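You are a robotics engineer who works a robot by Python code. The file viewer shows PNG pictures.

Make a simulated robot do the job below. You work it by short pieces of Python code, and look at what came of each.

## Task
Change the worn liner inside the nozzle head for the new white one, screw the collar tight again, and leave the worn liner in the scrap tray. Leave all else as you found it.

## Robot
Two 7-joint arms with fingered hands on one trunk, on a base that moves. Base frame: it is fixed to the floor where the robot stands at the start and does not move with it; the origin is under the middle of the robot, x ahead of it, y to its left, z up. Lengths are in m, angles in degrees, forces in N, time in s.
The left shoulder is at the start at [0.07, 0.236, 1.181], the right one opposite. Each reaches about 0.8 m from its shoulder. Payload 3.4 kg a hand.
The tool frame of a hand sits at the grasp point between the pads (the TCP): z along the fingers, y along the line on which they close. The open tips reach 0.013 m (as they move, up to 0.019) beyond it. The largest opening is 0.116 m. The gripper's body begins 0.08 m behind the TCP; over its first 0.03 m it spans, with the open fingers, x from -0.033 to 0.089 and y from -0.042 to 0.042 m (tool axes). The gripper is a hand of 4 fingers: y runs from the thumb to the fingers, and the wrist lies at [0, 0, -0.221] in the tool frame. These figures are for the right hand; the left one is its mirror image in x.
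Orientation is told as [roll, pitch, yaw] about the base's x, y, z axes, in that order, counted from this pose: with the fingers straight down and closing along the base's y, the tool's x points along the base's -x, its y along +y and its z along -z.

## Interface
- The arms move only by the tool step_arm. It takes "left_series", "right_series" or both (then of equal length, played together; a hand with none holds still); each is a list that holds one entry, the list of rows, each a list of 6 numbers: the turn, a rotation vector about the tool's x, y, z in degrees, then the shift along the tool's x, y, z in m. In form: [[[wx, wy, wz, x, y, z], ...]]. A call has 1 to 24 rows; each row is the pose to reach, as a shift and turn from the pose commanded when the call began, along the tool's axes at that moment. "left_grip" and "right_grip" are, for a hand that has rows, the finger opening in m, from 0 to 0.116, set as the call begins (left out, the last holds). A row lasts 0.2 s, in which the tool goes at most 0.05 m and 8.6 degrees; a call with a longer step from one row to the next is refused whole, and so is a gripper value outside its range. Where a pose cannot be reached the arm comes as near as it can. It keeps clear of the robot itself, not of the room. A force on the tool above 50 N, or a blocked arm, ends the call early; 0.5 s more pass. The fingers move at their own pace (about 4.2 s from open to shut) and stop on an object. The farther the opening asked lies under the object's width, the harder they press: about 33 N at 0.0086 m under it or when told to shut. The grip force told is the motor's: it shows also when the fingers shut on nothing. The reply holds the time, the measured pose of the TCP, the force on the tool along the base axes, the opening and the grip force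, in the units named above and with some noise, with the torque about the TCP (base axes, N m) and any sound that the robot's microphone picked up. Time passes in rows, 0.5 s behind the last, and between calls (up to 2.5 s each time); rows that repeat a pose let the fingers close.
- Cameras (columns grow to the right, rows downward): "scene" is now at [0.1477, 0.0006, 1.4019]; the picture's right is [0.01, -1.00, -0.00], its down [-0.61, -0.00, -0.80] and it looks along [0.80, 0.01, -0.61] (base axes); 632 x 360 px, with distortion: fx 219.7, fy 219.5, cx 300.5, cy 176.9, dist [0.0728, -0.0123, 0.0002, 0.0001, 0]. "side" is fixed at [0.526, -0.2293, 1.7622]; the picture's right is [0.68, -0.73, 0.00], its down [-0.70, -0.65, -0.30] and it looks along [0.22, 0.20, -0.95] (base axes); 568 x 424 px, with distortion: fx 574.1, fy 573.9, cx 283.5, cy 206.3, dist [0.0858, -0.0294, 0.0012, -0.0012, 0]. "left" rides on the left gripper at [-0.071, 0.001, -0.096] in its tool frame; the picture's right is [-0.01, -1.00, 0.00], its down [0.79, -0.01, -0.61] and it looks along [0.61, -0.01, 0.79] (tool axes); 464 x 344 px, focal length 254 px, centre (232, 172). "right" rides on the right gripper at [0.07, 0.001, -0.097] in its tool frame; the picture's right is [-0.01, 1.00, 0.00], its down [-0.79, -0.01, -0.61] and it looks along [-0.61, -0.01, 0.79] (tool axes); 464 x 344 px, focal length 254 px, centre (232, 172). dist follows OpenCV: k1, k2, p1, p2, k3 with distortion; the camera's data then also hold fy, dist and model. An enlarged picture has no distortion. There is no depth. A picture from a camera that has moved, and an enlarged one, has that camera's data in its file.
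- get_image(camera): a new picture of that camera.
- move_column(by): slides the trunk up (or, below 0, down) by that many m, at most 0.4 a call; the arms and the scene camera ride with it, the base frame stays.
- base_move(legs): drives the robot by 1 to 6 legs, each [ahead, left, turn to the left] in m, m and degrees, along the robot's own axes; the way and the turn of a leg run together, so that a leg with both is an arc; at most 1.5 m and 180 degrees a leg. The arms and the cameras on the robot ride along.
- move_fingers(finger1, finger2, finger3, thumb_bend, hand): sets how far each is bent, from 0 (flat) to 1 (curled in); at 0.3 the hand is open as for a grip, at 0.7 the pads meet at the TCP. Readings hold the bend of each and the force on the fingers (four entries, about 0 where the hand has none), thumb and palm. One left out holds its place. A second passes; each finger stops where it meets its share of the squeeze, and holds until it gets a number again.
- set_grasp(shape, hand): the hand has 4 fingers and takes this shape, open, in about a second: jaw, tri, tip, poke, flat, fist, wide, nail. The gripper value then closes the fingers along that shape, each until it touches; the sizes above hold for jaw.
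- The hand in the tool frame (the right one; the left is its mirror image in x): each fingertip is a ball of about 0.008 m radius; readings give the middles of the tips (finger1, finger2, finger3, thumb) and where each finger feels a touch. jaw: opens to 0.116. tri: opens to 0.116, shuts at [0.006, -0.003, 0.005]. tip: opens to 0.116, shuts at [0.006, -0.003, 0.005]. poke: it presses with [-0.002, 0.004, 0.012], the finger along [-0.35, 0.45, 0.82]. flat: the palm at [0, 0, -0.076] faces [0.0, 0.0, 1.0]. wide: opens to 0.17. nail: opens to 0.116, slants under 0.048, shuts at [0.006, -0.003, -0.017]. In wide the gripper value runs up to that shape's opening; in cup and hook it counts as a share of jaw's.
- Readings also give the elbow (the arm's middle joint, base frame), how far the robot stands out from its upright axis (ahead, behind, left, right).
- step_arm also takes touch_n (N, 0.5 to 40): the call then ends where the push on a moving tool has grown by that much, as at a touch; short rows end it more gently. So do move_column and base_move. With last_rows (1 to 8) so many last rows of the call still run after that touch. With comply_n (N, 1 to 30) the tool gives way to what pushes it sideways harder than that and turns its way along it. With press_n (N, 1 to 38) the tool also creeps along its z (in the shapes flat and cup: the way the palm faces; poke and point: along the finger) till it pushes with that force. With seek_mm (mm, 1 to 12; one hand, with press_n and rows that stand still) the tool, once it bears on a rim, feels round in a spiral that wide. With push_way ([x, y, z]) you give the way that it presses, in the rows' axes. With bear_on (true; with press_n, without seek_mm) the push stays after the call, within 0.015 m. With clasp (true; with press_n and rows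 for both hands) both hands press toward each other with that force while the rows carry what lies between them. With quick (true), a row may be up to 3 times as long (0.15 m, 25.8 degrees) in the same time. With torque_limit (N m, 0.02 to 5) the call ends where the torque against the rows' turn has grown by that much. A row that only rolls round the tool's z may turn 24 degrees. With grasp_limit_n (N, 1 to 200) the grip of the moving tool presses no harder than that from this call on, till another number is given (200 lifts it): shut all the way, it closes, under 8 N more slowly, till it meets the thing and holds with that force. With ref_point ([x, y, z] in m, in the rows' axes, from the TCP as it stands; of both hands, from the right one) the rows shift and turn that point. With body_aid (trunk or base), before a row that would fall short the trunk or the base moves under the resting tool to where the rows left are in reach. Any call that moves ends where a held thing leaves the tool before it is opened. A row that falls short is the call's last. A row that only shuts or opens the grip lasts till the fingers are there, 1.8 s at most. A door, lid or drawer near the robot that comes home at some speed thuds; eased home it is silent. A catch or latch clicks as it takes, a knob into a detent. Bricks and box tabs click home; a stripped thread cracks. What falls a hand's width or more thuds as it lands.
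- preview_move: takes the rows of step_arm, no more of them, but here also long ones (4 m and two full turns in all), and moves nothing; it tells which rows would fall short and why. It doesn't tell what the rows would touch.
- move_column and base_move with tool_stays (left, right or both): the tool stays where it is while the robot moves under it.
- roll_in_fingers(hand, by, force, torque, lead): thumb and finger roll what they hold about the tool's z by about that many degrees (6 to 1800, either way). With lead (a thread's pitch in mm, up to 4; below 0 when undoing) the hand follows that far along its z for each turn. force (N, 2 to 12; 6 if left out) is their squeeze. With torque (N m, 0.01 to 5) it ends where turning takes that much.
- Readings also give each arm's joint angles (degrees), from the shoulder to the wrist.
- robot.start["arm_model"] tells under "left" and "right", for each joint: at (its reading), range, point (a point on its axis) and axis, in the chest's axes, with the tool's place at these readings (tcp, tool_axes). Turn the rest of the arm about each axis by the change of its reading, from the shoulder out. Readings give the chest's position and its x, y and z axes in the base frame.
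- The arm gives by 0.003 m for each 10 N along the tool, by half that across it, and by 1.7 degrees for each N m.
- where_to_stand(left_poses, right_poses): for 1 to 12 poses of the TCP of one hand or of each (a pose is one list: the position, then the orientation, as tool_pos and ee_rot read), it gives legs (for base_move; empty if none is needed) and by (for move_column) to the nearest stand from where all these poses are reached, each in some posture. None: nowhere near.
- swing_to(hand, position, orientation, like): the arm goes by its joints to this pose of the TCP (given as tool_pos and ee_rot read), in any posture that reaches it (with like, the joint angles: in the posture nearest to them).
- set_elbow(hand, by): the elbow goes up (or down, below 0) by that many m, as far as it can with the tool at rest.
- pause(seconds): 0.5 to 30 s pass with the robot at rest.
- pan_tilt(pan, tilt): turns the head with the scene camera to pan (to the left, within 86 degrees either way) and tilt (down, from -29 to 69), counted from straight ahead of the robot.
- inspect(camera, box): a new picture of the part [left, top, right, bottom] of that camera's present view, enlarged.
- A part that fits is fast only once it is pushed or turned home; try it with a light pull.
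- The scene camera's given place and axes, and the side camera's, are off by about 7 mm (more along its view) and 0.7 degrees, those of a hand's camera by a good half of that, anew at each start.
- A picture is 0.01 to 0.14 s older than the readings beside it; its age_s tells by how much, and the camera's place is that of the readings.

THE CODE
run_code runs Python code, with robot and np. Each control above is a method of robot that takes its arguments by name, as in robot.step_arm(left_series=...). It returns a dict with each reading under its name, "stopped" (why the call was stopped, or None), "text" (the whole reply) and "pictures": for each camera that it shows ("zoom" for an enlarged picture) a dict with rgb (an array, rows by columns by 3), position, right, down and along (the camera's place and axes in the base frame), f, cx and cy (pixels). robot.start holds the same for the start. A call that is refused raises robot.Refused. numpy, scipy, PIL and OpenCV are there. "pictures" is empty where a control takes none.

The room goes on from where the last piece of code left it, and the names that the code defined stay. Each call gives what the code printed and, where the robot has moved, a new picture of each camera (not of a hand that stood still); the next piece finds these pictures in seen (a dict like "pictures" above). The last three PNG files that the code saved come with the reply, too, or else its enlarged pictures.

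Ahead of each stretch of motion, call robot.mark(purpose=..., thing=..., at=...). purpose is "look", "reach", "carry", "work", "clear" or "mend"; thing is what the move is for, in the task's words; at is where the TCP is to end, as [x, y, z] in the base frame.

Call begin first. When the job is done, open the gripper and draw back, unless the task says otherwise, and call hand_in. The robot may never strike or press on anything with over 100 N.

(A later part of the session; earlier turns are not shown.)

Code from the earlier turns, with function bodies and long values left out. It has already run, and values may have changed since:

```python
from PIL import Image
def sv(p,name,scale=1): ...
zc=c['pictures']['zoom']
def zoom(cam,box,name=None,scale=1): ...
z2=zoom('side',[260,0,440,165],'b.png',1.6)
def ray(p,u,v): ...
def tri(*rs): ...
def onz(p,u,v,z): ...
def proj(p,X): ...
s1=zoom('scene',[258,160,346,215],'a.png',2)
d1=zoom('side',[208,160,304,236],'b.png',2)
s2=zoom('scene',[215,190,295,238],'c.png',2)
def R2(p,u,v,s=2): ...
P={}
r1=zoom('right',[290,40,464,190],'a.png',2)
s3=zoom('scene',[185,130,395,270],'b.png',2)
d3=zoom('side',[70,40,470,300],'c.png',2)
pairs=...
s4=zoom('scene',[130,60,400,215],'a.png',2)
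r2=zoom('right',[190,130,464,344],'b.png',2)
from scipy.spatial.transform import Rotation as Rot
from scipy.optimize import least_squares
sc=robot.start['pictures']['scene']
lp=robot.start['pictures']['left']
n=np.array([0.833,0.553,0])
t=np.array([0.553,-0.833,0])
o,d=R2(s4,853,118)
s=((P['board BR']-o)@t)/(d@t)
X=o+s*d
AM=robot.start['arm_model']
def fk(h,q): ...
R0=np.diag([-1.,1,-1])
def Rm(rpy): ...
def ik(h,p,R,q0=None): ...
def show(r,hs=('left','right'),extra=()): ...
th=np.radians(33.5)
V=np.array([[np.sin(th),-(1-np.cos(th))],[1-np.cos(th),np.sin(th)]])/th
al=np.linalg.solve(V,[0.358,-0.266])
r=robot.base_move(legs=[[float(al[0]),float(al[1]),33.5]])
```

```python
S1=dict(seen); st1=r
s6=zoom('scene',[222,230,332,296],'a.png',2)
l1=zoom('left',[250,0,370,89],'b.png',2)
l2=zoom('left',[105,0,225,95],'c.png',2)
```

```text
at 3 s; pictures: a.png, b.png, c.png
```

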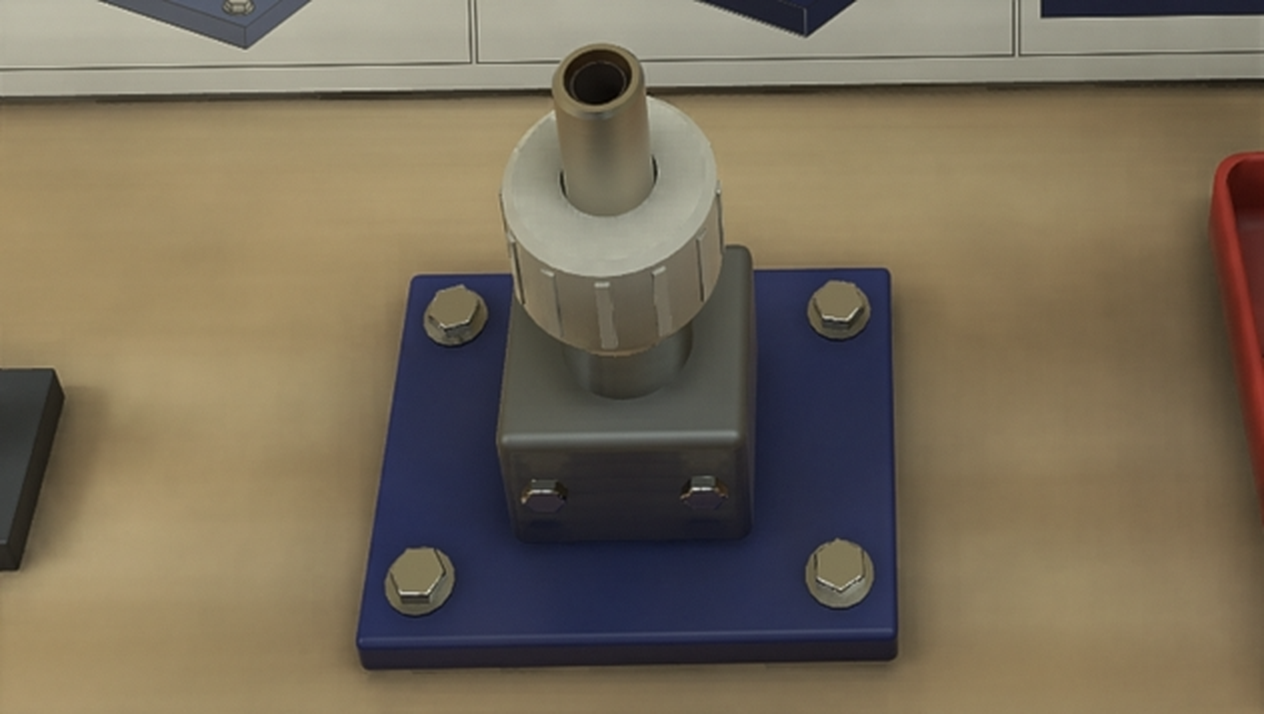

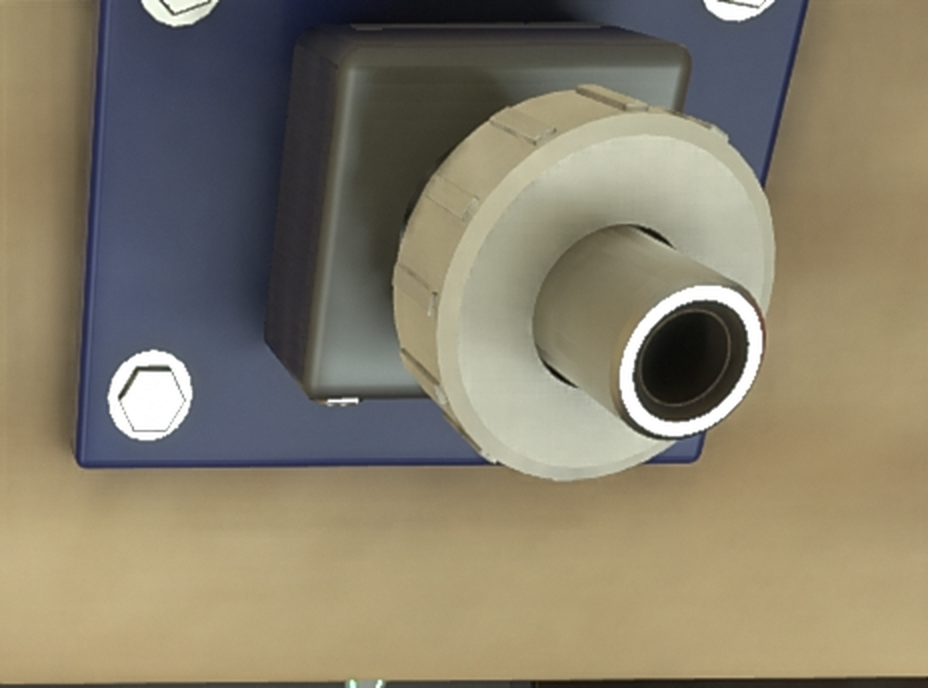

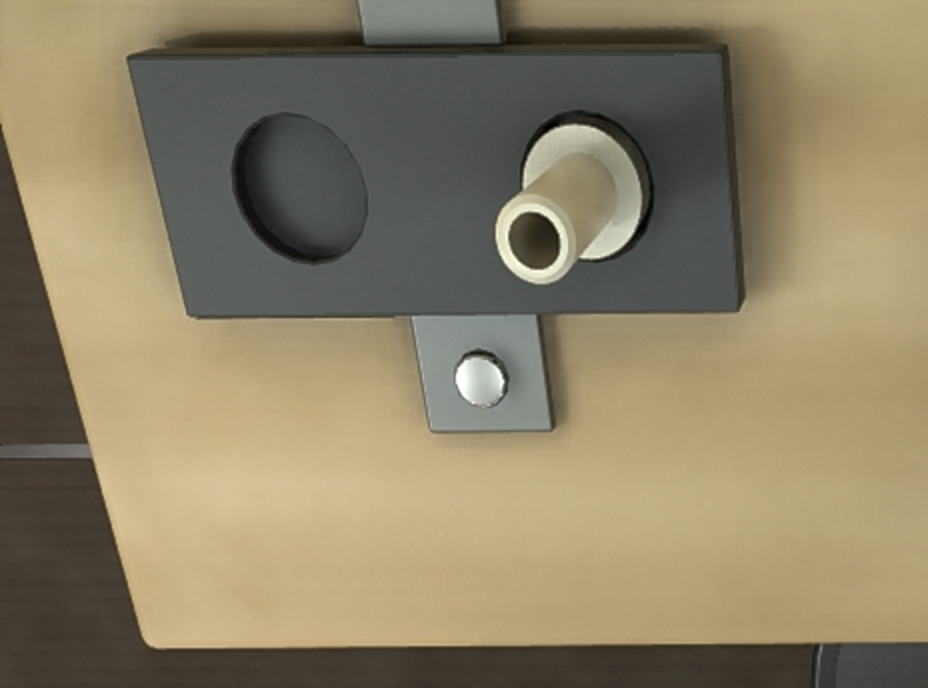

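```python
s7=zoom('scene',[150,245,255,304],'a.png',2)
r3=zoom('right',[240,0,464,166],'b.png',2)
s8=zoom('scene',[255,180,385,253],'c.png',2)
```

```text
at 3 s; pictures: a.png, b.png, c.png
```

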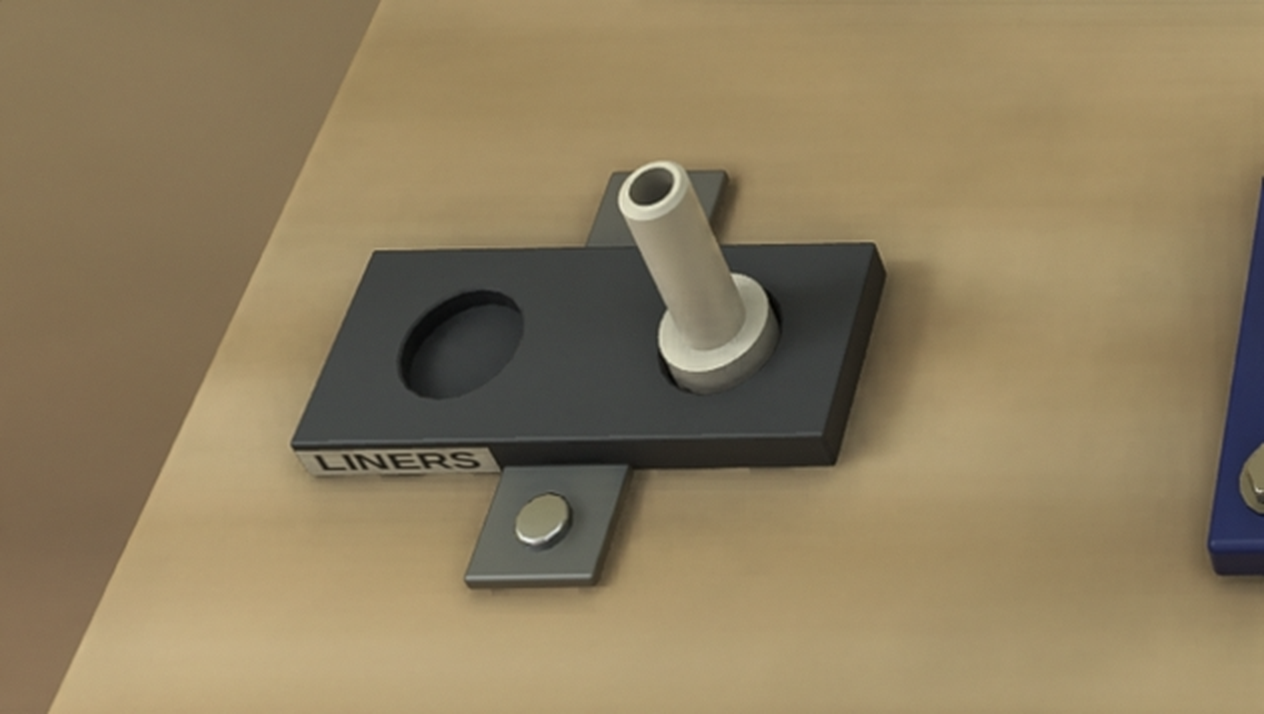

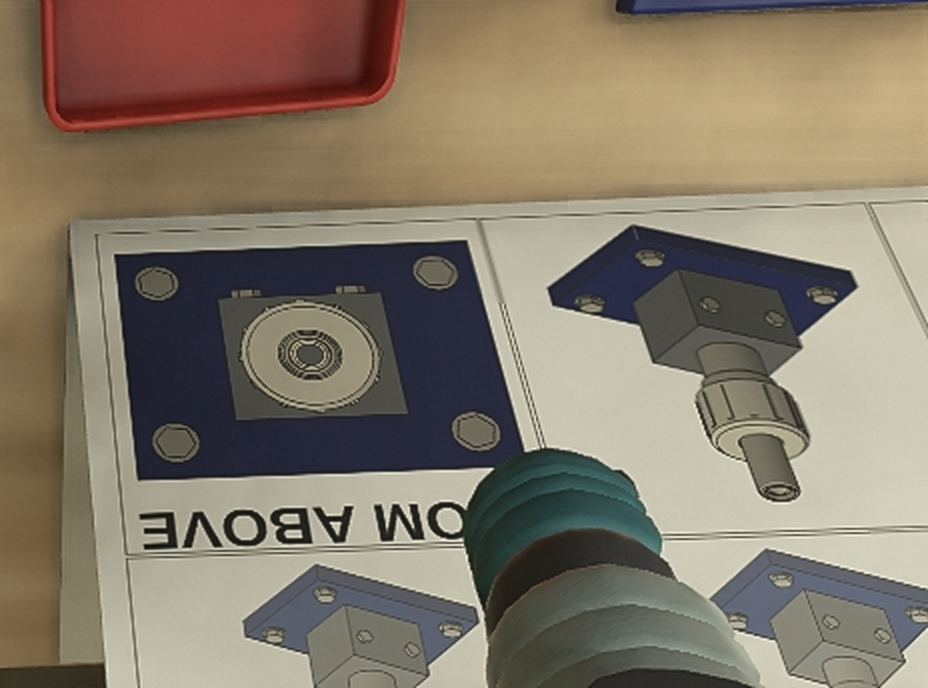

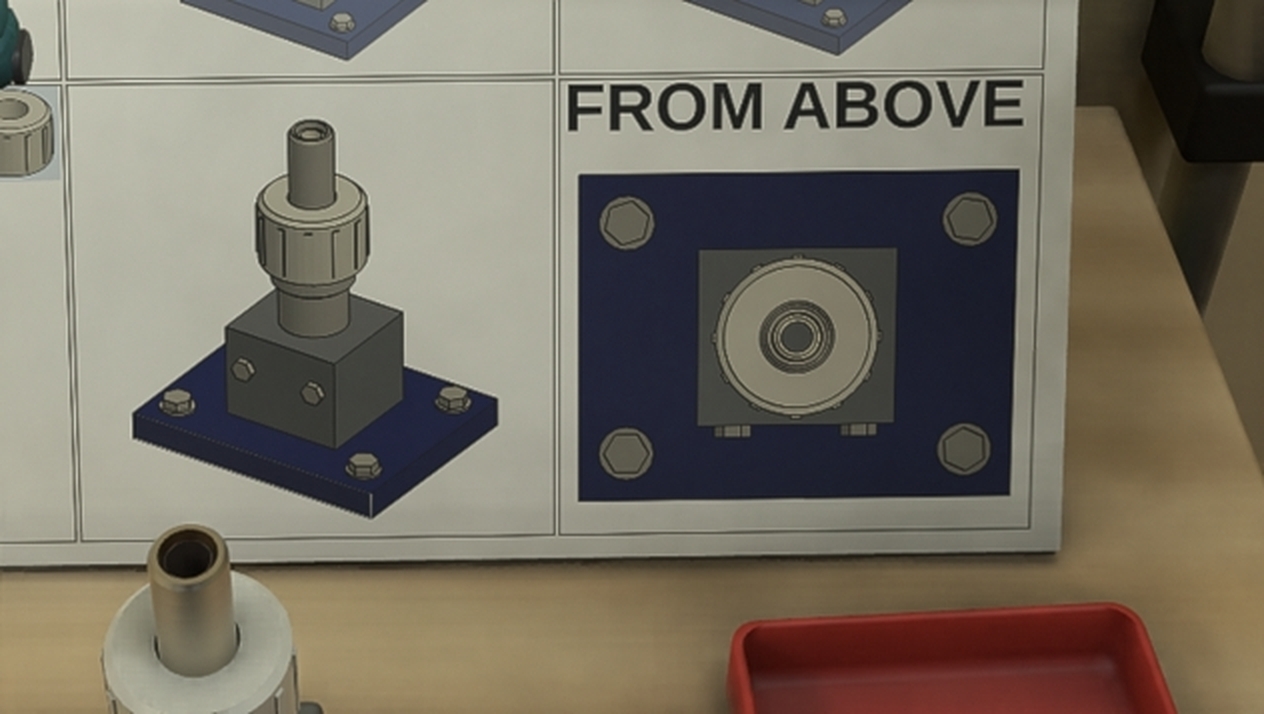

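```python
OBS=[]
def add(cam,p,d,s=2,old=False,grp=None):
    for k,(u,v) in d.items(): OBS.append((cam,p,k,(u+0.5)/s-0.5,(v+0.5)/s-0.5,old,grp or (cam,tuple(np.round(p['position'],2)))))
add('scene',s1,{'sleeve top':(618,60),'bolt FL':(538,589),'bolt FR':(823,454),'bolt BL':(411,449),'collar top':(618,166),'pA':(703,62)},old=True)
add('side',d1,{'sleeve top':(500,134),'bolt FL':(212,591),'bolt FR':(809,680),'bolt BL':(289,199),'bolt BR':(875,285),'collar top':(515,218)})
add('scene',s2,{'liner top':(641,194),'hole':(437,488),'b1':(497,351),'b2':(629,555),'c1':(739,274),'c2':(827,390),'c3':(281,481),'c4':(356,612),'foot top':(668,362)},old=True)
add('side',zc,{'liner top':(291,164),'hole':(160,204),'b1':(274,121),'b2':(224,328),'c1':(431,180),'c2':(404,307),'c3':(93,129),'c4':(60,258),'foot top':(326,223)},s=1)
add('right',r1,{'bolt FR':(267,484),'bolt BR':(324,584),'b2':(884,136),'c2':(739,249),'c1':(761,339)},old=True)
add('right',r2,{'pA':(469,262),'pB':(341,316),'pC':(379,411),'pM':(424,337)},old=True)
add('scene',s6,{'sleeve top':(598,76),'collar top':(608,181),'bolt FL':(417,572),'bolt FR':(839,565),'bolt BL':(453,306),'bolt BR':(839,301)})
add('left',l1,{'sleeve top':(691,361),'collar top':(612,305),'bolt FL':(153,401)})
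add('left',l2,{'liner top':(534,240),'hole':(300,188),'b2':(481,381),'c1':(724,52),'c2':(739,312),'c3':(128,57),'c4':(188,317),'foot top':(583,192)})
add('scene',s7,{'liner top':(652,186),'hole':(461,344),'b2':(542,518),'c1':(874,243),'c2':(823,434),'c3':(373,252),'c4':(292,444),'foot top':(714,323)})
add('right',r3,{'pA':(435,273),'pB':(156,283),'pC':(176,442),'pD':(476,431),'pM':(310,355)})
add('scene',s8,{'pA':(626,453),'pB':(963,449),'pC':(970,219),'pD':(626,223),'pM':(797,336)})
add('side',z2,{'pA':(376,572),'pB':(617,607),'pC':(655,464),'pD':(399,428),'pM':(512,520)},s=1.6)
CAMS=['scene','side','left','right']
SAMEZ=[['bolt FL','bolt FR','bolt BL','bolt BR'],['c1','c2','c3','c4','hole'],['pA','pB'],['pC','pD'],['b1','b2']]
SAMEXY=[['sleeve top','collar top'],['liner top','foot top']]
def corr(p,e):
    A=np.array([p['right'],p['down'],p['along']]).T
    B=A@Rot.from_rotvec(e[3:]).as_matrix()
    q=dict(p);q['position']=p['position']+A@e[:3];q['right'],q['down'],q['along']=B.T;return q
EXTRA=[]
def BA(verbose=True):
    global E,PT
    names=sorted({o[2] for o in OBS}); grps=sorted({o[6] for o in OBS},key=str)
    X0=[tri(*[ray(o[1],o[3],o[4]) for o in OBS if o[2]==k])[0] for k in names]
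    x0=np.r_[np.zeros(27+6*len(grps)),np.ravel(X0)]
    def un(x): return {c:x[6*i:6*i+6] for i,c in enumerate(CAMS)},x[24:27],dict(zip(grps,x[27:27+6*len(grps)].reshape(-1,6))),dict(zip(names,x[27+6*len(grps):].reshape(-1,3)))
    def f(x):
        E,od,G,PT=un(x);res=[];cache={}
        Ro=Rot.from_rotvec([0,0,od[2]]).as_matrix()
        for cam,p,k,u,v,old,g in OBS:
            if id(p) not in cache: cache[id(p)]=corr(p,E[cam]+G[g])
            q=cache[id(p)];X=PT[k]
            if old: X=Ro@(X-[.7,0,0])+[.7+od[0],od[1],0]
            dist=(X-q['position'])@q['along']
            res+=list((proj(q,X)-[u,v])/p['f']*dist/0.0003)
        for c in CAMS:
            s=1 if c in('scene','side') else 0.55
            res+=list(E[c][:3]/(np.array([.004,.004,.006])*s))+list(E[c][3:]/(np.radians(0.45)*s))
        for g in grps: res+=list(G[g][:3]/0.0003)+list(G[g][3:]/np.radians(0.06))
        res+=list(od/[.004,.004,.005])
        for g in SAMEZ: res+=[(PT[k][2]-PT[g[0]][2])/0.0002 for k in g[1:]]
        for g in SAMEXY:
            for k in g[1:]: res+=list((PT[k]-PT[g[0]])[:2]/0.0004)
        res+=list((np.mean([PT[k] for k in SAMEZ[0]],0)-PT['collar top'])[:2]/0.0003)
        for fn in EXTRA: res+=list(fn(E,PT))
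        return np.array(res)
    s=least_squares(f,x0,x_scale=0.001,loss='soft_l1',f_scale=2)
    E,od,G,PT=un(s.x);sd=un(np.sqrt(np.diag(np.linalg.inv(s.jac.T@s.jac))))[3]
    if verbose:
        print('cost',s.cost,'od',od.round(4))
        for c in CAMS: print(c,(E[c][:3]*1000).round(1),np.degrees(E[c][3:]).round(2))
        for k in names: print(k,PT[k].round(4),(sd[k]*1000).round(1))
        rr=s.fun[:2*len(OBS)].reshape(-1,2)
        print([(o[0],o[2],a.round(1)) for o,a in zip(OBS,rr) if np.abs(a).max()>2])
BA()
def size(cam,p,k,px,s=2):
    q=corr(p,E[cam]);return px/s/p['f']*((PT[k]-q['position'])@q['along'])
print('collar',size('side',d1,'collar top',319),'sleeve',size('side',d1,'sleeve top',135),'sleeve id',size('side',d1,'sleeve top',100),'hole',size('side',d1,'collar top',144),'liner',size('side',zc,'liner top',45,1),'foot',size('side',zc,'foot top',71,1))
```

```text
cost 42.13318454056281 od [ 0.0007 -0.0032  0.    ]
scene [ 2.3  3.2 19.4] [-0.3   0.31  0.05]
side [-1.3 -1.  -3.7] [ 0.11  0.08 -0.14]
left [0.4 2.3 2.5] [ 0.04  0.16 -0.16]
right [0.7 1.3 0.4] [-0.07  0.    0.43]
b1 [0.6284 0.1683 0.8832] [2.1 2.2 3.4]
b2 [0.5754 0.1321 0.8832] [2.2 2.1 3.4]
bolt BL [0.7044 0.0533 0.8931] [1.8 1.8 3.4]
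bolt BR [ 0.753  -0.0186  0.8931] [1.8 1.7 3.4]
bolt FL [0.6543 0.0194 0.8931] [1.9 1.8 3.4]
bolt FR [ 0.703  -0.0524  0.8931] [1.8 1.7 3.4]
c1 [0.6464 0.12   0.8879] [2.  2.  3.4]
c2 [0.6137 0.0978 0.8879] [2.  2.  3.4]
c3 [0.59   0.2027 0.8878] [2.2 2.4 3.4]
c4 [0.5574 0.1803 0.8879] [2.3 2.3 3.4]
collar top [7.038e-01 5.000e-04 9.839e-01] [1.8 1.7 2.9]
foot top [0.616  0.1297 0.8936] [2.  2.1 3.4]
hole [0.5878 0.1714 0.8879] [2.2 2.3 3.4]
liner top [0.6161 0.1297 0.9406] [2.  2.1 3.1]
pA [ 0.8579 -0.0245  0.9087] [2.  1.7 3.3]
pB [ 0.9115 -0.1037  0.9086] [2.2 1.8 3.3]
pC [ 0.9391 -0.085   0.9668] [2.2 1.8 3.1]
pD [ 0.8851 -0.0057  0.9667] [2.  1.8 3.1]
pM [ 0.8984 -0.0548  0.9382] [2.1 1.7 3.2]
sleeve top [7.0370e-01 6.0000e-04 1.0147e+00] [1.8 1.7 2.8]
[('side', 'c2', array([-2.6,  0.7])), ('right', 'c2', array([0.3, 4.5])), ('scene', 'collar top', array([ 0.8, -2.5]))]
collar 0.041700516326565296 sleeve 0.017023566563756167 sleeve id 0.012610049306486052 hole 0.018824057526725398 liner 0.012257828796562694 foot 0.020326037311846887
at 3 s; pictures: none, as the robot has not moved
```

```python
from scipy.interpolate import splprep, splev
ST=dict(r)
def upd(r):
    ST.update({k:v for k,v in r.items() if k not in('pictures',)}); return r
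def pose(h): return np.array(ST[h+'_tool_pos'],float),Rm(ST[h+'_ee_rot'])
def bez(pts,n=400):
    pts=np.array(pts,float)
    if len(pts)==2: return np.linspace(pts[0],pts[1],n)
    from scipy.interpolate import BSpline
    k=min(2,len(pts)-1);kn=np.r_[[0]*k,np.linspace(0,1,len(pts)-k+1),[1]*k]
    return BSpline(kn,pts,k)(np.linspace(0,1,n))
def ease(n,a=0.3):
    tt=(np.arange(n*20)+.5)/(n*20);v=np.minimum(1,np.minimum(tt,1-tt)/a);s=np.cumsum(v);return (s/s[-1])[19::20]
def rows(h,via,rpy,n,base=None,a=0.3):
    p0,Rc=base or pose(h);C=bez([p0]+list(via));L=np.r_[0,np.cumsum(np.linalg.norm(np.diff(C,axis=0),axis=1))]
    w=np.zeros(3) if rpy is None else Rot.from_matrix(Rc.T@(Rm(rpy) if np.ndim(rpy)==1 else rpy)).as_rotvec(degrees=True);out=[]
    for s in ease(n,a):
        p=np.array([np.interp(s*L[-1],L,C[:,i]) for i in range(3)])
        out.append([float(x) for x in np.r_[w*s,Rc.T@(p-p0)]])
    return out
H=PT['collar top'][:2].copy()
nn=np.array([0.828,0.560]);ll=np.array([-0.560,0.828])
def W(a,l,z): return np.r_[H+a*nn+l*ll,z]
q=corr(s1,E['scene'])
for z in (0.984,0.96,0.957,0.954): print(z,proj(q,np.r_[H-[0.0205,0],z])*2)
RR=rows('right',[W(0,-0.03,1.13),W(0,0,1.045)],[0,0,45],14)
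LR=rows('left',[W(0,0.21,1.15),W(0,0.23,1.10)],[0,0,103],14)
print(robot.preview_move(left_series=[LR],right_series=[RR])['text'])
```

```text
0.984 [605.53820284 222.67961298]
0.96 [605.44459854 303.10143965]
0.957 [605.43318329 312.90905873]
0.954 [605.42182972 322.66368074]
every row is in reach
left fingertips at the last pose, as now bent (base frame): [[0.504, 0.195, 1.097], [0.513, 0.158, 1.097], [0.641, 0.188, 1.097], [0.633, 0.225, 1.097]]
right fingertips at the last pose, as now bent (base frame): [[0.641, 0.032, 1.04], [0.668, 0.059, 1.04], [0.761, -0.035, 1.04], [0.734, -0.061, 1.04]]
at 3 s; pictures: scene, side
```

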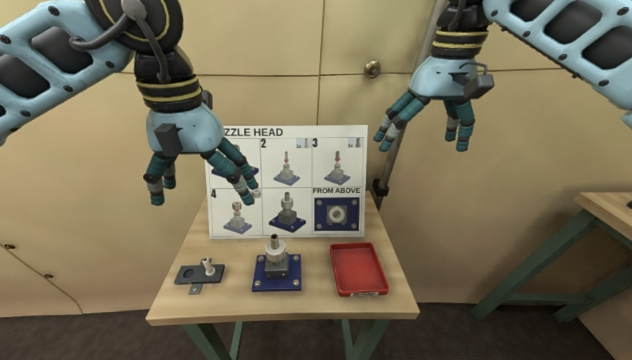

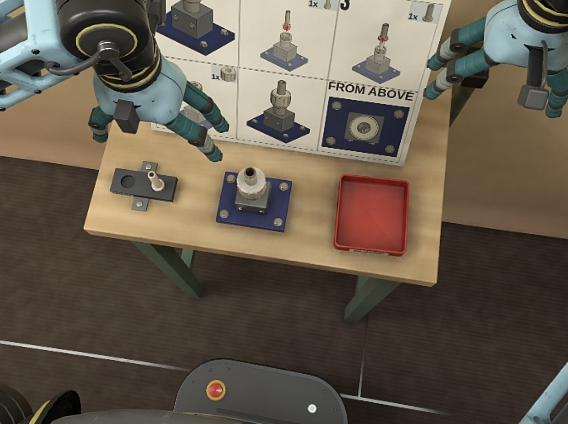

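```python
robot.mark(purpose='reach',thing='collar',at=[float(H[0]),float(H[1]),0.976])
r=upd(robot.step_arm(left_series=[LR],right_series=[RR],right_grip=0.055));show(r,extra=('chest position','right_bend'))
r4=zoom('right',[130,50,334,250],'a.png',2)
l3=zoom('left',[60,0,460,200],'b.png',2)
s9=zoom('scene',[190,180,400,298],'c.png',2)
```

```text
t 7.2 stopped: None
left tool_pos=[0.5738, 0.1926, 1.1019] ee_rot=[0.0, 0.2, 103.2] force=[0.0, -0.2, 0.6] moment=[-0.05, 0.0, 0.03] width=0.1159 grasp_force=0.2 finger forces=[0.0, 0.0, 0.1, 0.1, 0.0, 0.0] fingertips=[[-0.0187, 0.0658, 0.005], [0.0188, 0.0665, 0.0048], [0.0193, -0.0655, 0.0056], [-0.019, -0.0659, 0.0042]] joint angles=[114.2, 62.9, -93.2, 105.4, -74.2, 104.4, 24.3]
right tool_pos=[0.7016, -0.0018, 1.0449] ee_rot=[-0.2, 0.2, 45.2] force=[-0.1, 0.8, 0.3] moment=[-0.01, -0.02, -0.01] width=0.0539 grasp_force=0.1 finger forces=[0.0, 0.0, 0.1, 0.0, 0.1, 0.1] fingertips=[[0.0189, 0.0355, 0.0051], [-0.019, 0.0352, 0.0045], [-0.0194, -0.0351, 0.0056], [0.0193, -0.0347, 0.0043]] joint angles=[108.4, 5.5, -95.8, 81.2, -71.5, 89.2, 152.3]
  right_bend [0.51, 0.51, 0.51, 0.51]
  left joints allow a turn about the tool's z of [190.0, -150.0]
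  right joints allow a turn about the tool's z of [20.0, -320.0]
  chest position [0.3602, -0.2823, 1.1808]
at 7 s; pictures: scene, right, left, side, a.png, b.png, c.png
```

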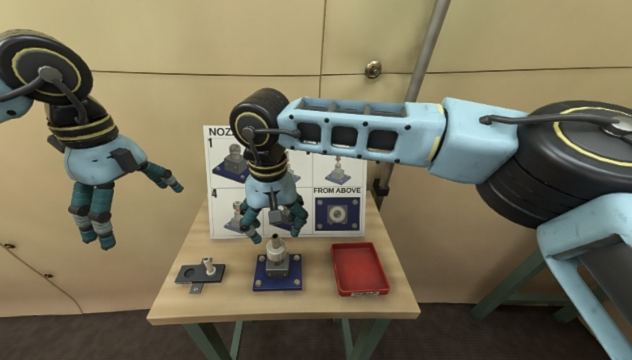

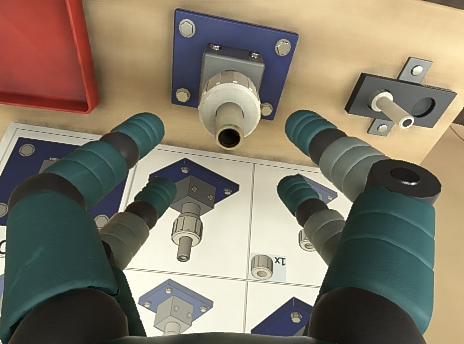

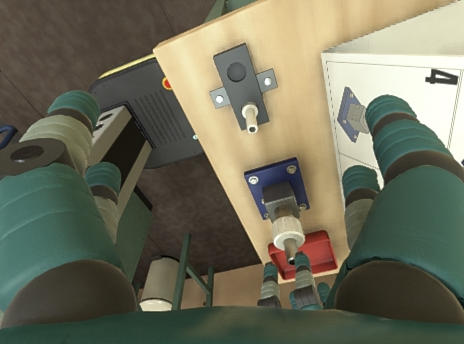

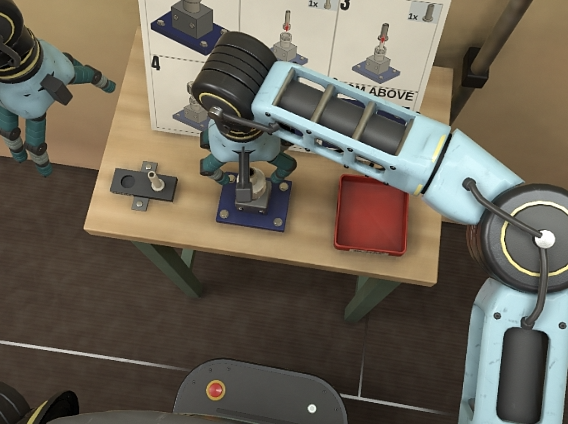

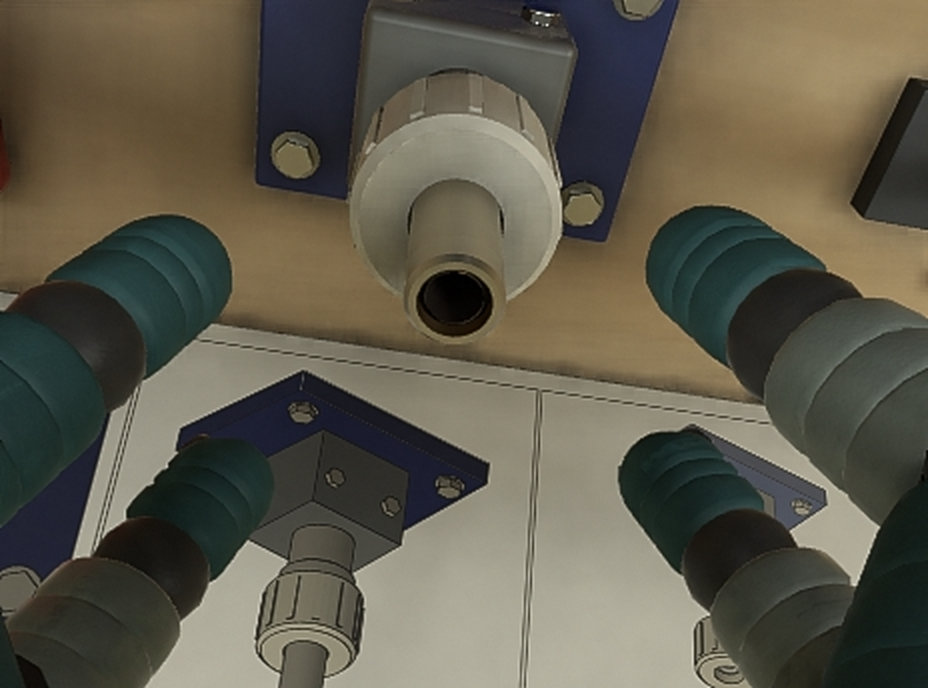

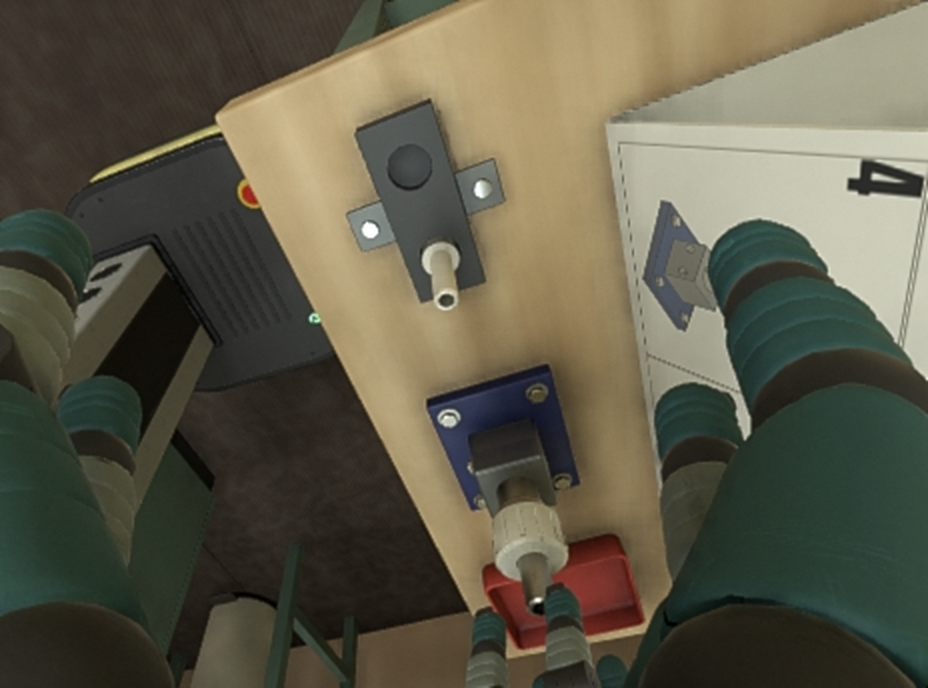

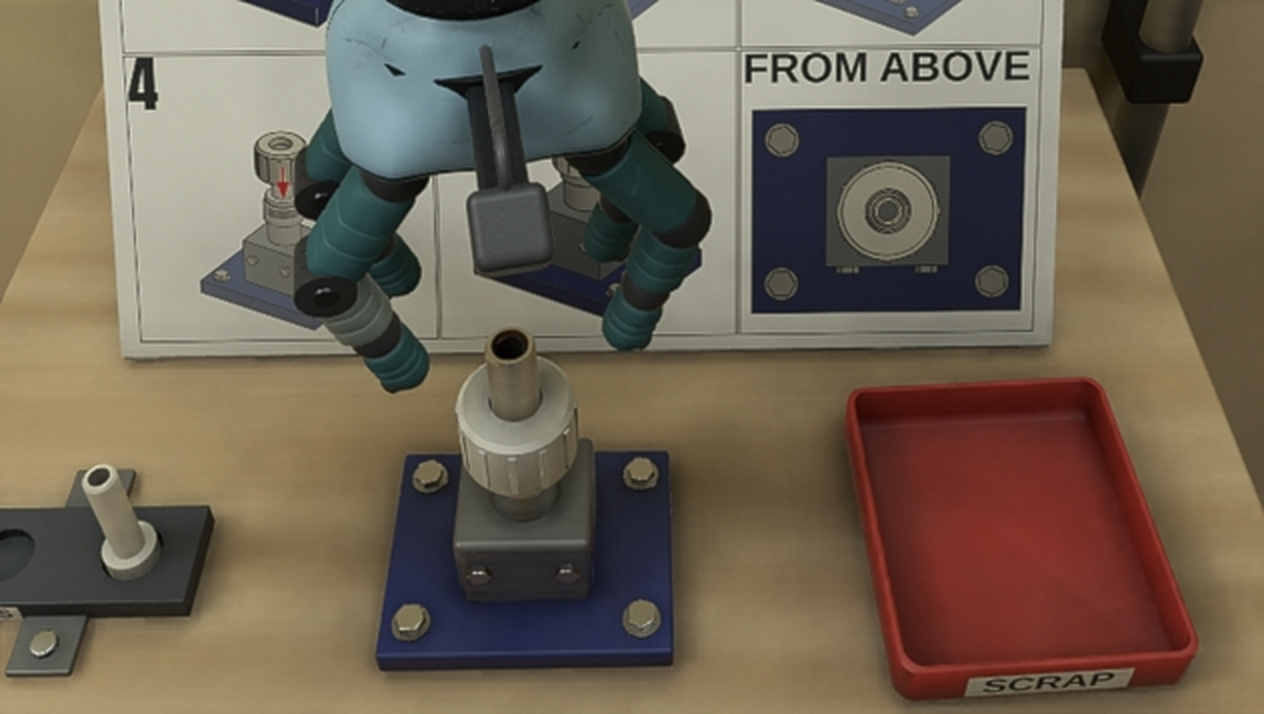

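```python
st2=dict(ST)
r5=zoom('right',[150,0,320,160],'a.png',2)
r6=zoom('right',[335,45,464,145],'b.png',2)
l4=zoom('left',[190,40,310,140],'c.png',2)
l5=zoom('left',[220,150,340,270])
```

```text
at 7 s; pictures: a.png, b.png, c.png
```

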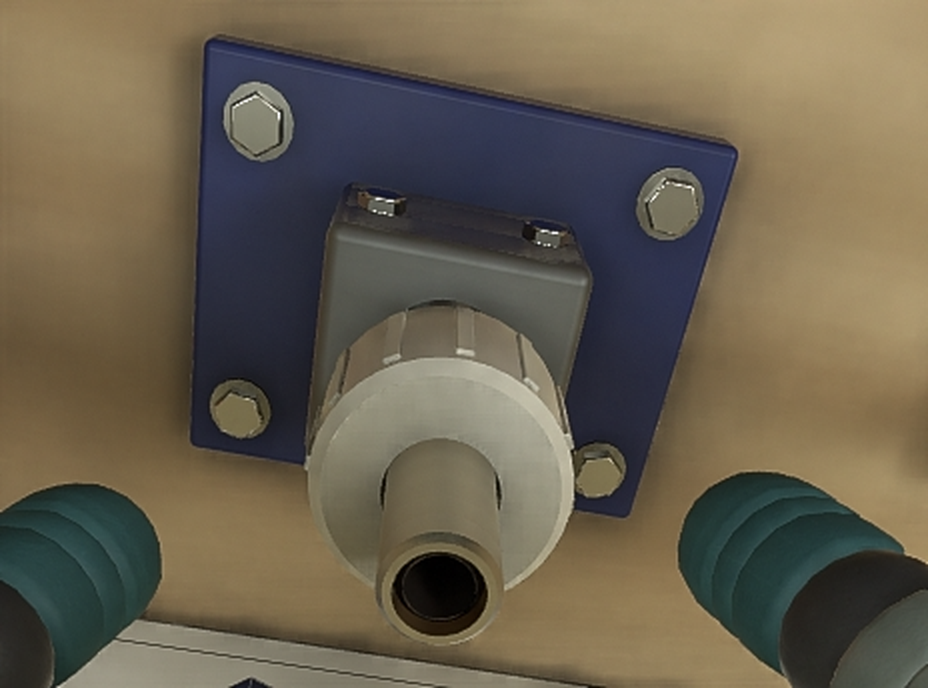

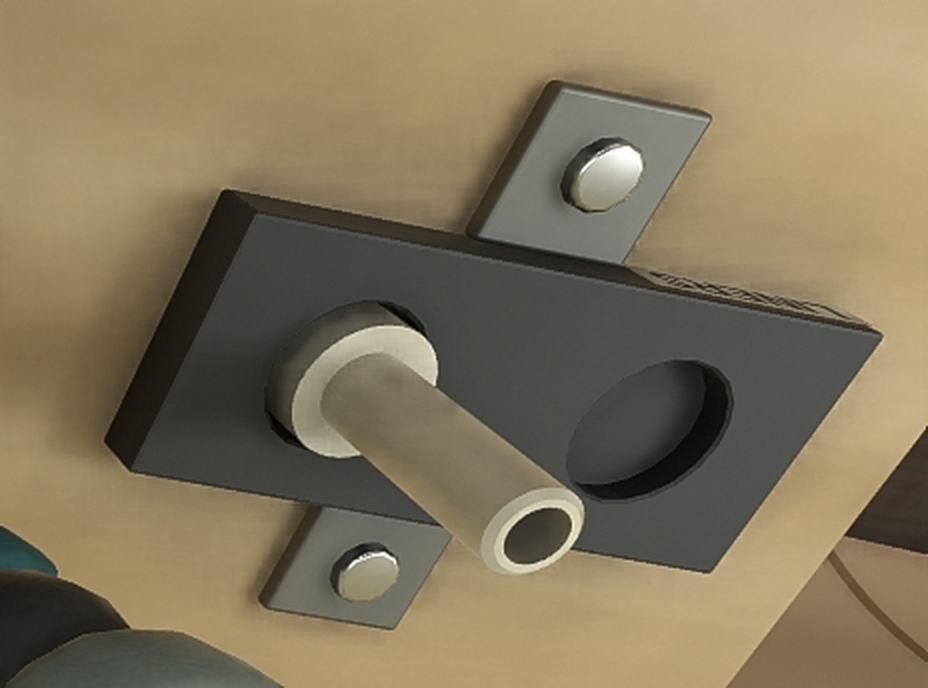

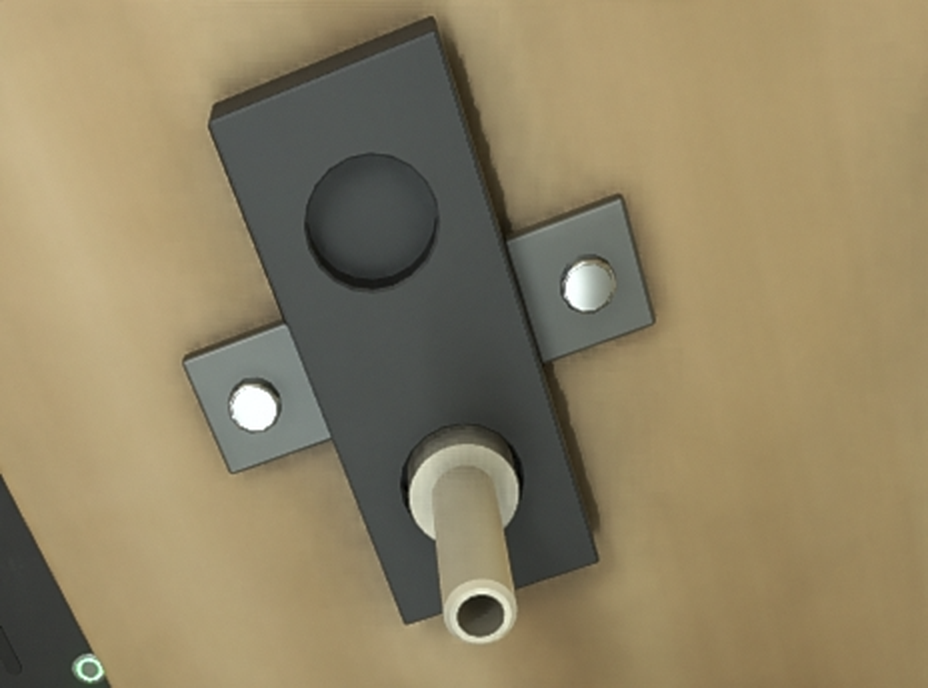

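```python
from PIL import ImageDraw
def circ(c,rad,nrm=(0,0,1),n=60):
    nrm=np.array(nrm,float);nrm/=np.linalg.norm(nrm);a=np.cross(nrm,[0.3,1,0.1]);a/=np.linalg.norm(a);b=np.cross(nrm,a)
    return [np.array(c)+rad*(np.cos(t)*a+np.sin(t)*b) for t in np.linspace(0,2*np.pi,n)]
def over(cam,p,curves,name,s=2):
    q=corr(p,E[cam]);im=Image.fromarray(p['rgb']).resize((int(p['rgb'].shape[1]*s),int(p['rgb'].shape[0]*s)),Image.LANCZOS);d=ImageDraw.Draw(im)
    for c in curves:
        for X in c:
            u,v=(proj(q,X)+.5)*s-.5;d.rectangle([u-.5,v-.5,u+.5,v+.5],fill=(255,0,255))
    im.save(name)
def tips(h,st=None):
    st=st or ST;return np.array(st[h+'_tool_pos'])+np.array(st[h+'_fingertips'])@Rm(st[h+'_ee_rot']).T
def tipc(h,cam,p,st=None): 
    o=corr(p,E[cam])['position'];return [circ(c,0.008,c-o) for c in tips(h,st)]
over('right',r4,tipc('right','right',r4)+[circ(PT['sleeve top'],0.0063),circ(PT['collar top'],0.0195)],'a.png')
over('scene',s9,tipc('right','scene',s9)+[circ(PT['sleeve top'],0.0063),circ(PT['collar top'],0.0195)],'b.png')
sv(l5,'c.png',2)
```

```text
at 7 s; pictures: a.png, b.png, c.png
```

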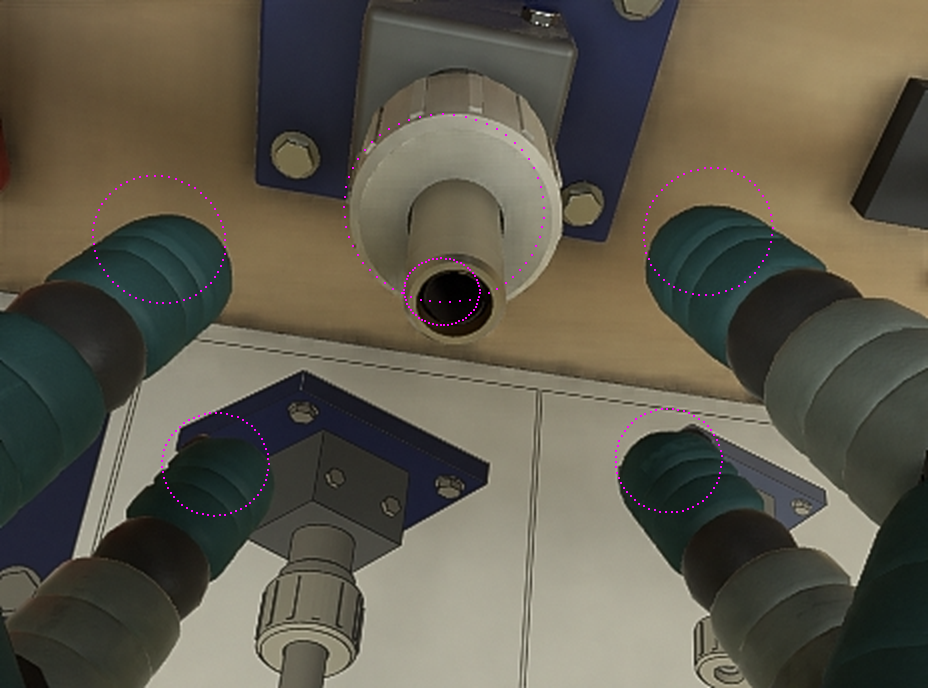

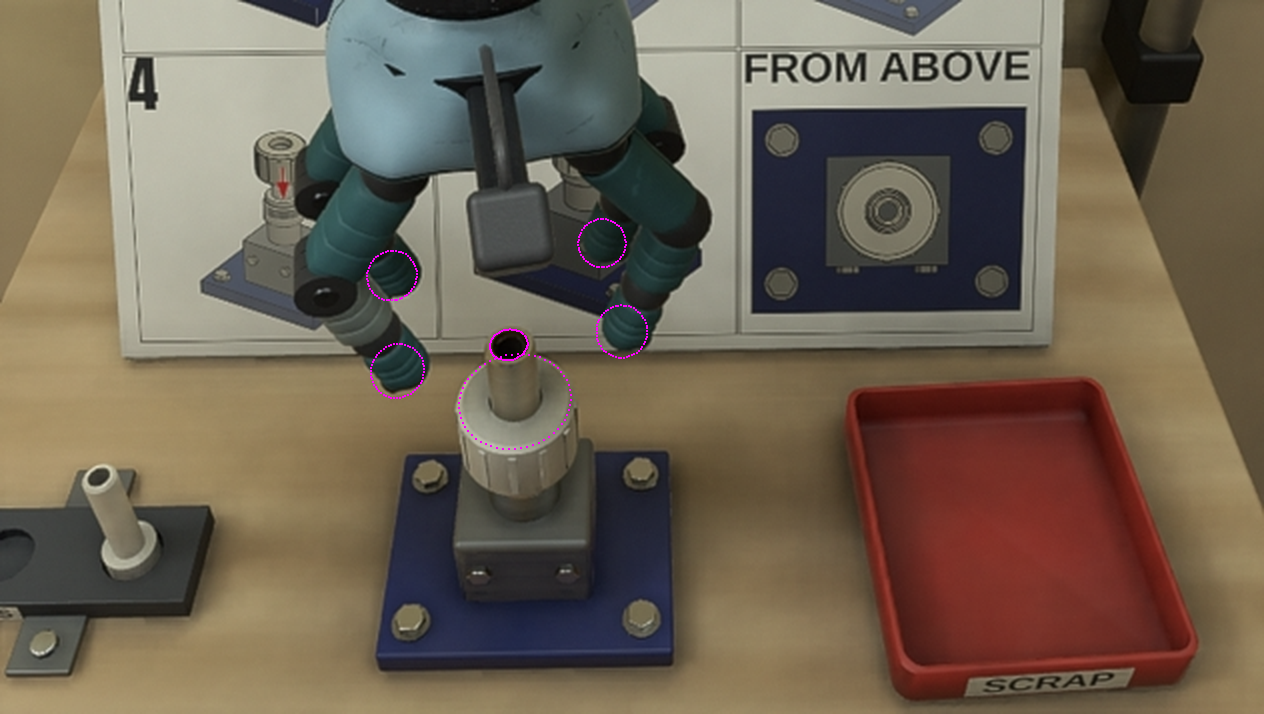

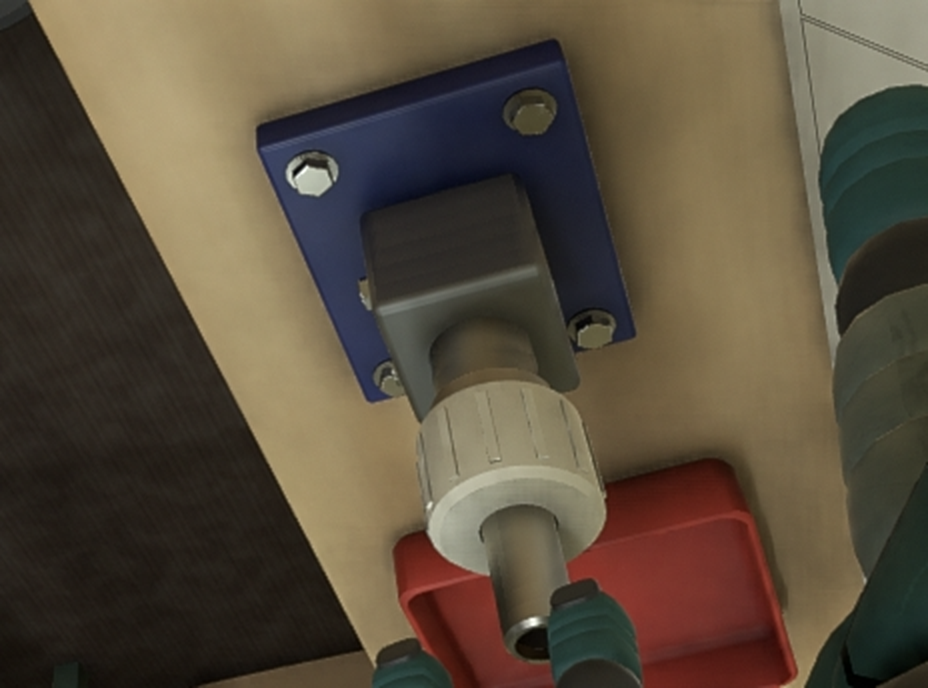

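```python
add('right',r5,{'bolt FR':(256,124),'bolt FL':(673,208),'bolt BR':(238,414),'bolt BL':(599,476),'sleeve top':(440,596),'collar top':(441,494)})
add('right',r6,{'b2':(610,176),'b1':(368,576),'c2':(256,212),'c1':(131,470),'c4':(882,336),'c3':(710,573),'hole':(649,431),'liner top':(538,536),'foot top':(365,392)})
add('left',l4,{'b2':(254,408),'b1':(589,286),'c4':(208,124),'c3':(436,31),'c1':(599,561),'c2':(405,624),'hole':(372,223),'liner top':(481,616),'foot top':(463,496)})
add('left',l5,{'bolt FL':(314,181),'bolt BL':(534,119),'bolt BR':(595,336),'collar top':(519,528)})
BA()
```

```text
cost 58.71395952680127 od [ 0.001  -0.0008  0.0001]
scene [ 1.8  3.2 14.8] [-0.38  0.27  0.11]
side [-1.8  1.2 -7.1] [ 0.04 -0.01 -0.1 ]
left [-0.1  6.7  3. ] [-0.1   0.05 -0.15]
right [ 0.3 -2.6 -2.5] [-0.18  0.15  0.57]
b1 [0.6241 0.167  0.8855] [0.7 0.7 2.5]
b2 [0.5709 0.1308 0.8856] [0.6 0.6 2.5]
bolt BL [0.7    0.0519 0.8954] [0.8 0.7 2.4]
bolt BR [ 0.7486 -0.02    0.8952] [0.8 0.8 2.4]
bolt FL [0.6499 0.018  0.8953] [0.7 0.7 2.4]
bolt FR [ 0.6986 -0.0538  0.8953] [0.8 0.7 2.4]
c1 [0.6419 0.1186 0.8904] [0.7 0.7 2.4]
c2 [0.6092 0.0964 0.8903] [0.6 0.6 2.4]
c3 [0.5857 0.2014 0.8904] [0.7 0.7 2.4]
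c4 [0.553  0.1789 0.8905] [0.6 0.7 2.4]
collar top [ 0.6995 -0.001   0.9863] [0.7 0.7 2.4]
foot top [0.6115 0.1282 0.8964] [0.6 0.6 2.4]
hole [0.5833 0.1699 0.8904] [0.6 0.7 2.4]
liner top [0.6117 0.1282 0.9431] [0.6 0.6 2.4]
pA [ 0.8537 -0.0259  0.9105] [1.  0.9 2.5]
pB [ 0.9071 -0.1051  0.9104] [1.1 1.  2.5]
pC [ 0.9347 -0.0865  0.9685] [1.1 1.1 2.4]
pD [ 0.8809 -0.0072  0.9684] [1.  1.  2.4]
pM [ 0.8941 -0.0563  0.94  ] [1.1 1.  2.5]
sleeve top [ 6.9950e-01 -9.0000e-04  1.0171e+00] [0.7 0.7 2.3]
[('side', 'c2', array([-2.8,  0.9])), ('right', 'b2', array([ 0.2, -2.6])), ('right', 'c2', array([0.7, 4.1])), ('scene', 'collar top', array([ 0.7, -2.5]))]
at 7 s; pictures: none, as the robot has not moved
```

```python
H=PT['collar top'][:2].copy()
def fl(p): return [round(float(x),4) for x in p]
def go(h,via,rpy,n,grip=None,a=0.3,tail=0,**kw):
    R_=rows(h,via,rpy,n,a=a);R_+= [R_[-1]]*tail
    k={h+'_series':[R_]}
    if grip is not None: k[h+'_grip']=grip
    r=upd(robot.step_arm(**k,**kw));show(r,[h]);return r
robot.mark(purpose='reach',thing='collar',at=fl(W(0,0,0.979)))
r=go('right',[W(0,0,1.015),W(0,0,0.979)],[0,0,31],7,grip=0.042)
r7=zoom('right',[130,50,334,250]);over('right',r7,tipc('right','right',r7)+[circ(PT['sleeve top'],0.0063),circ(PT['collar top'],0.0195)],'a.png')
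l6=zoom('left',[220,160,340,280]);over('left',l6,tipc('right','left',l6),'b.png')
s10=zoom('scene',[222,215,332,285]);over('scene',s10,tipc('right','scene',s10),'c.png')
```

```text
t 9.2 stopped: None
right tool_pos=[0.6989, -0.0001, 0.9791] ee_rot=[0.1, -0.4, 30.9] force=[0.6, 0.2, -0.6] moment=[0.02, 0.0, 0.01] width=0.0421 grasp_force=0.0 finger forces=[0.0, 0.0, 0.1, 0.0, 0.0, 0.0] fingertips=[[0.0188, 0.0278, 0.0055], [-0.0191, 0.0283, 0.0045], [-0.0188, -0.0278, 0.0052], [0.0185, -0.0293, 0.0032]] joint angles=[103.6, 5.5, -101.6, 84.4, -75.7, 81.2, 168.6]
  right joints allow a turn about the tool's z of [0.0, -340.0]
at 9 s; pictures: scene, right, side, a.png, b.png, c.png
```

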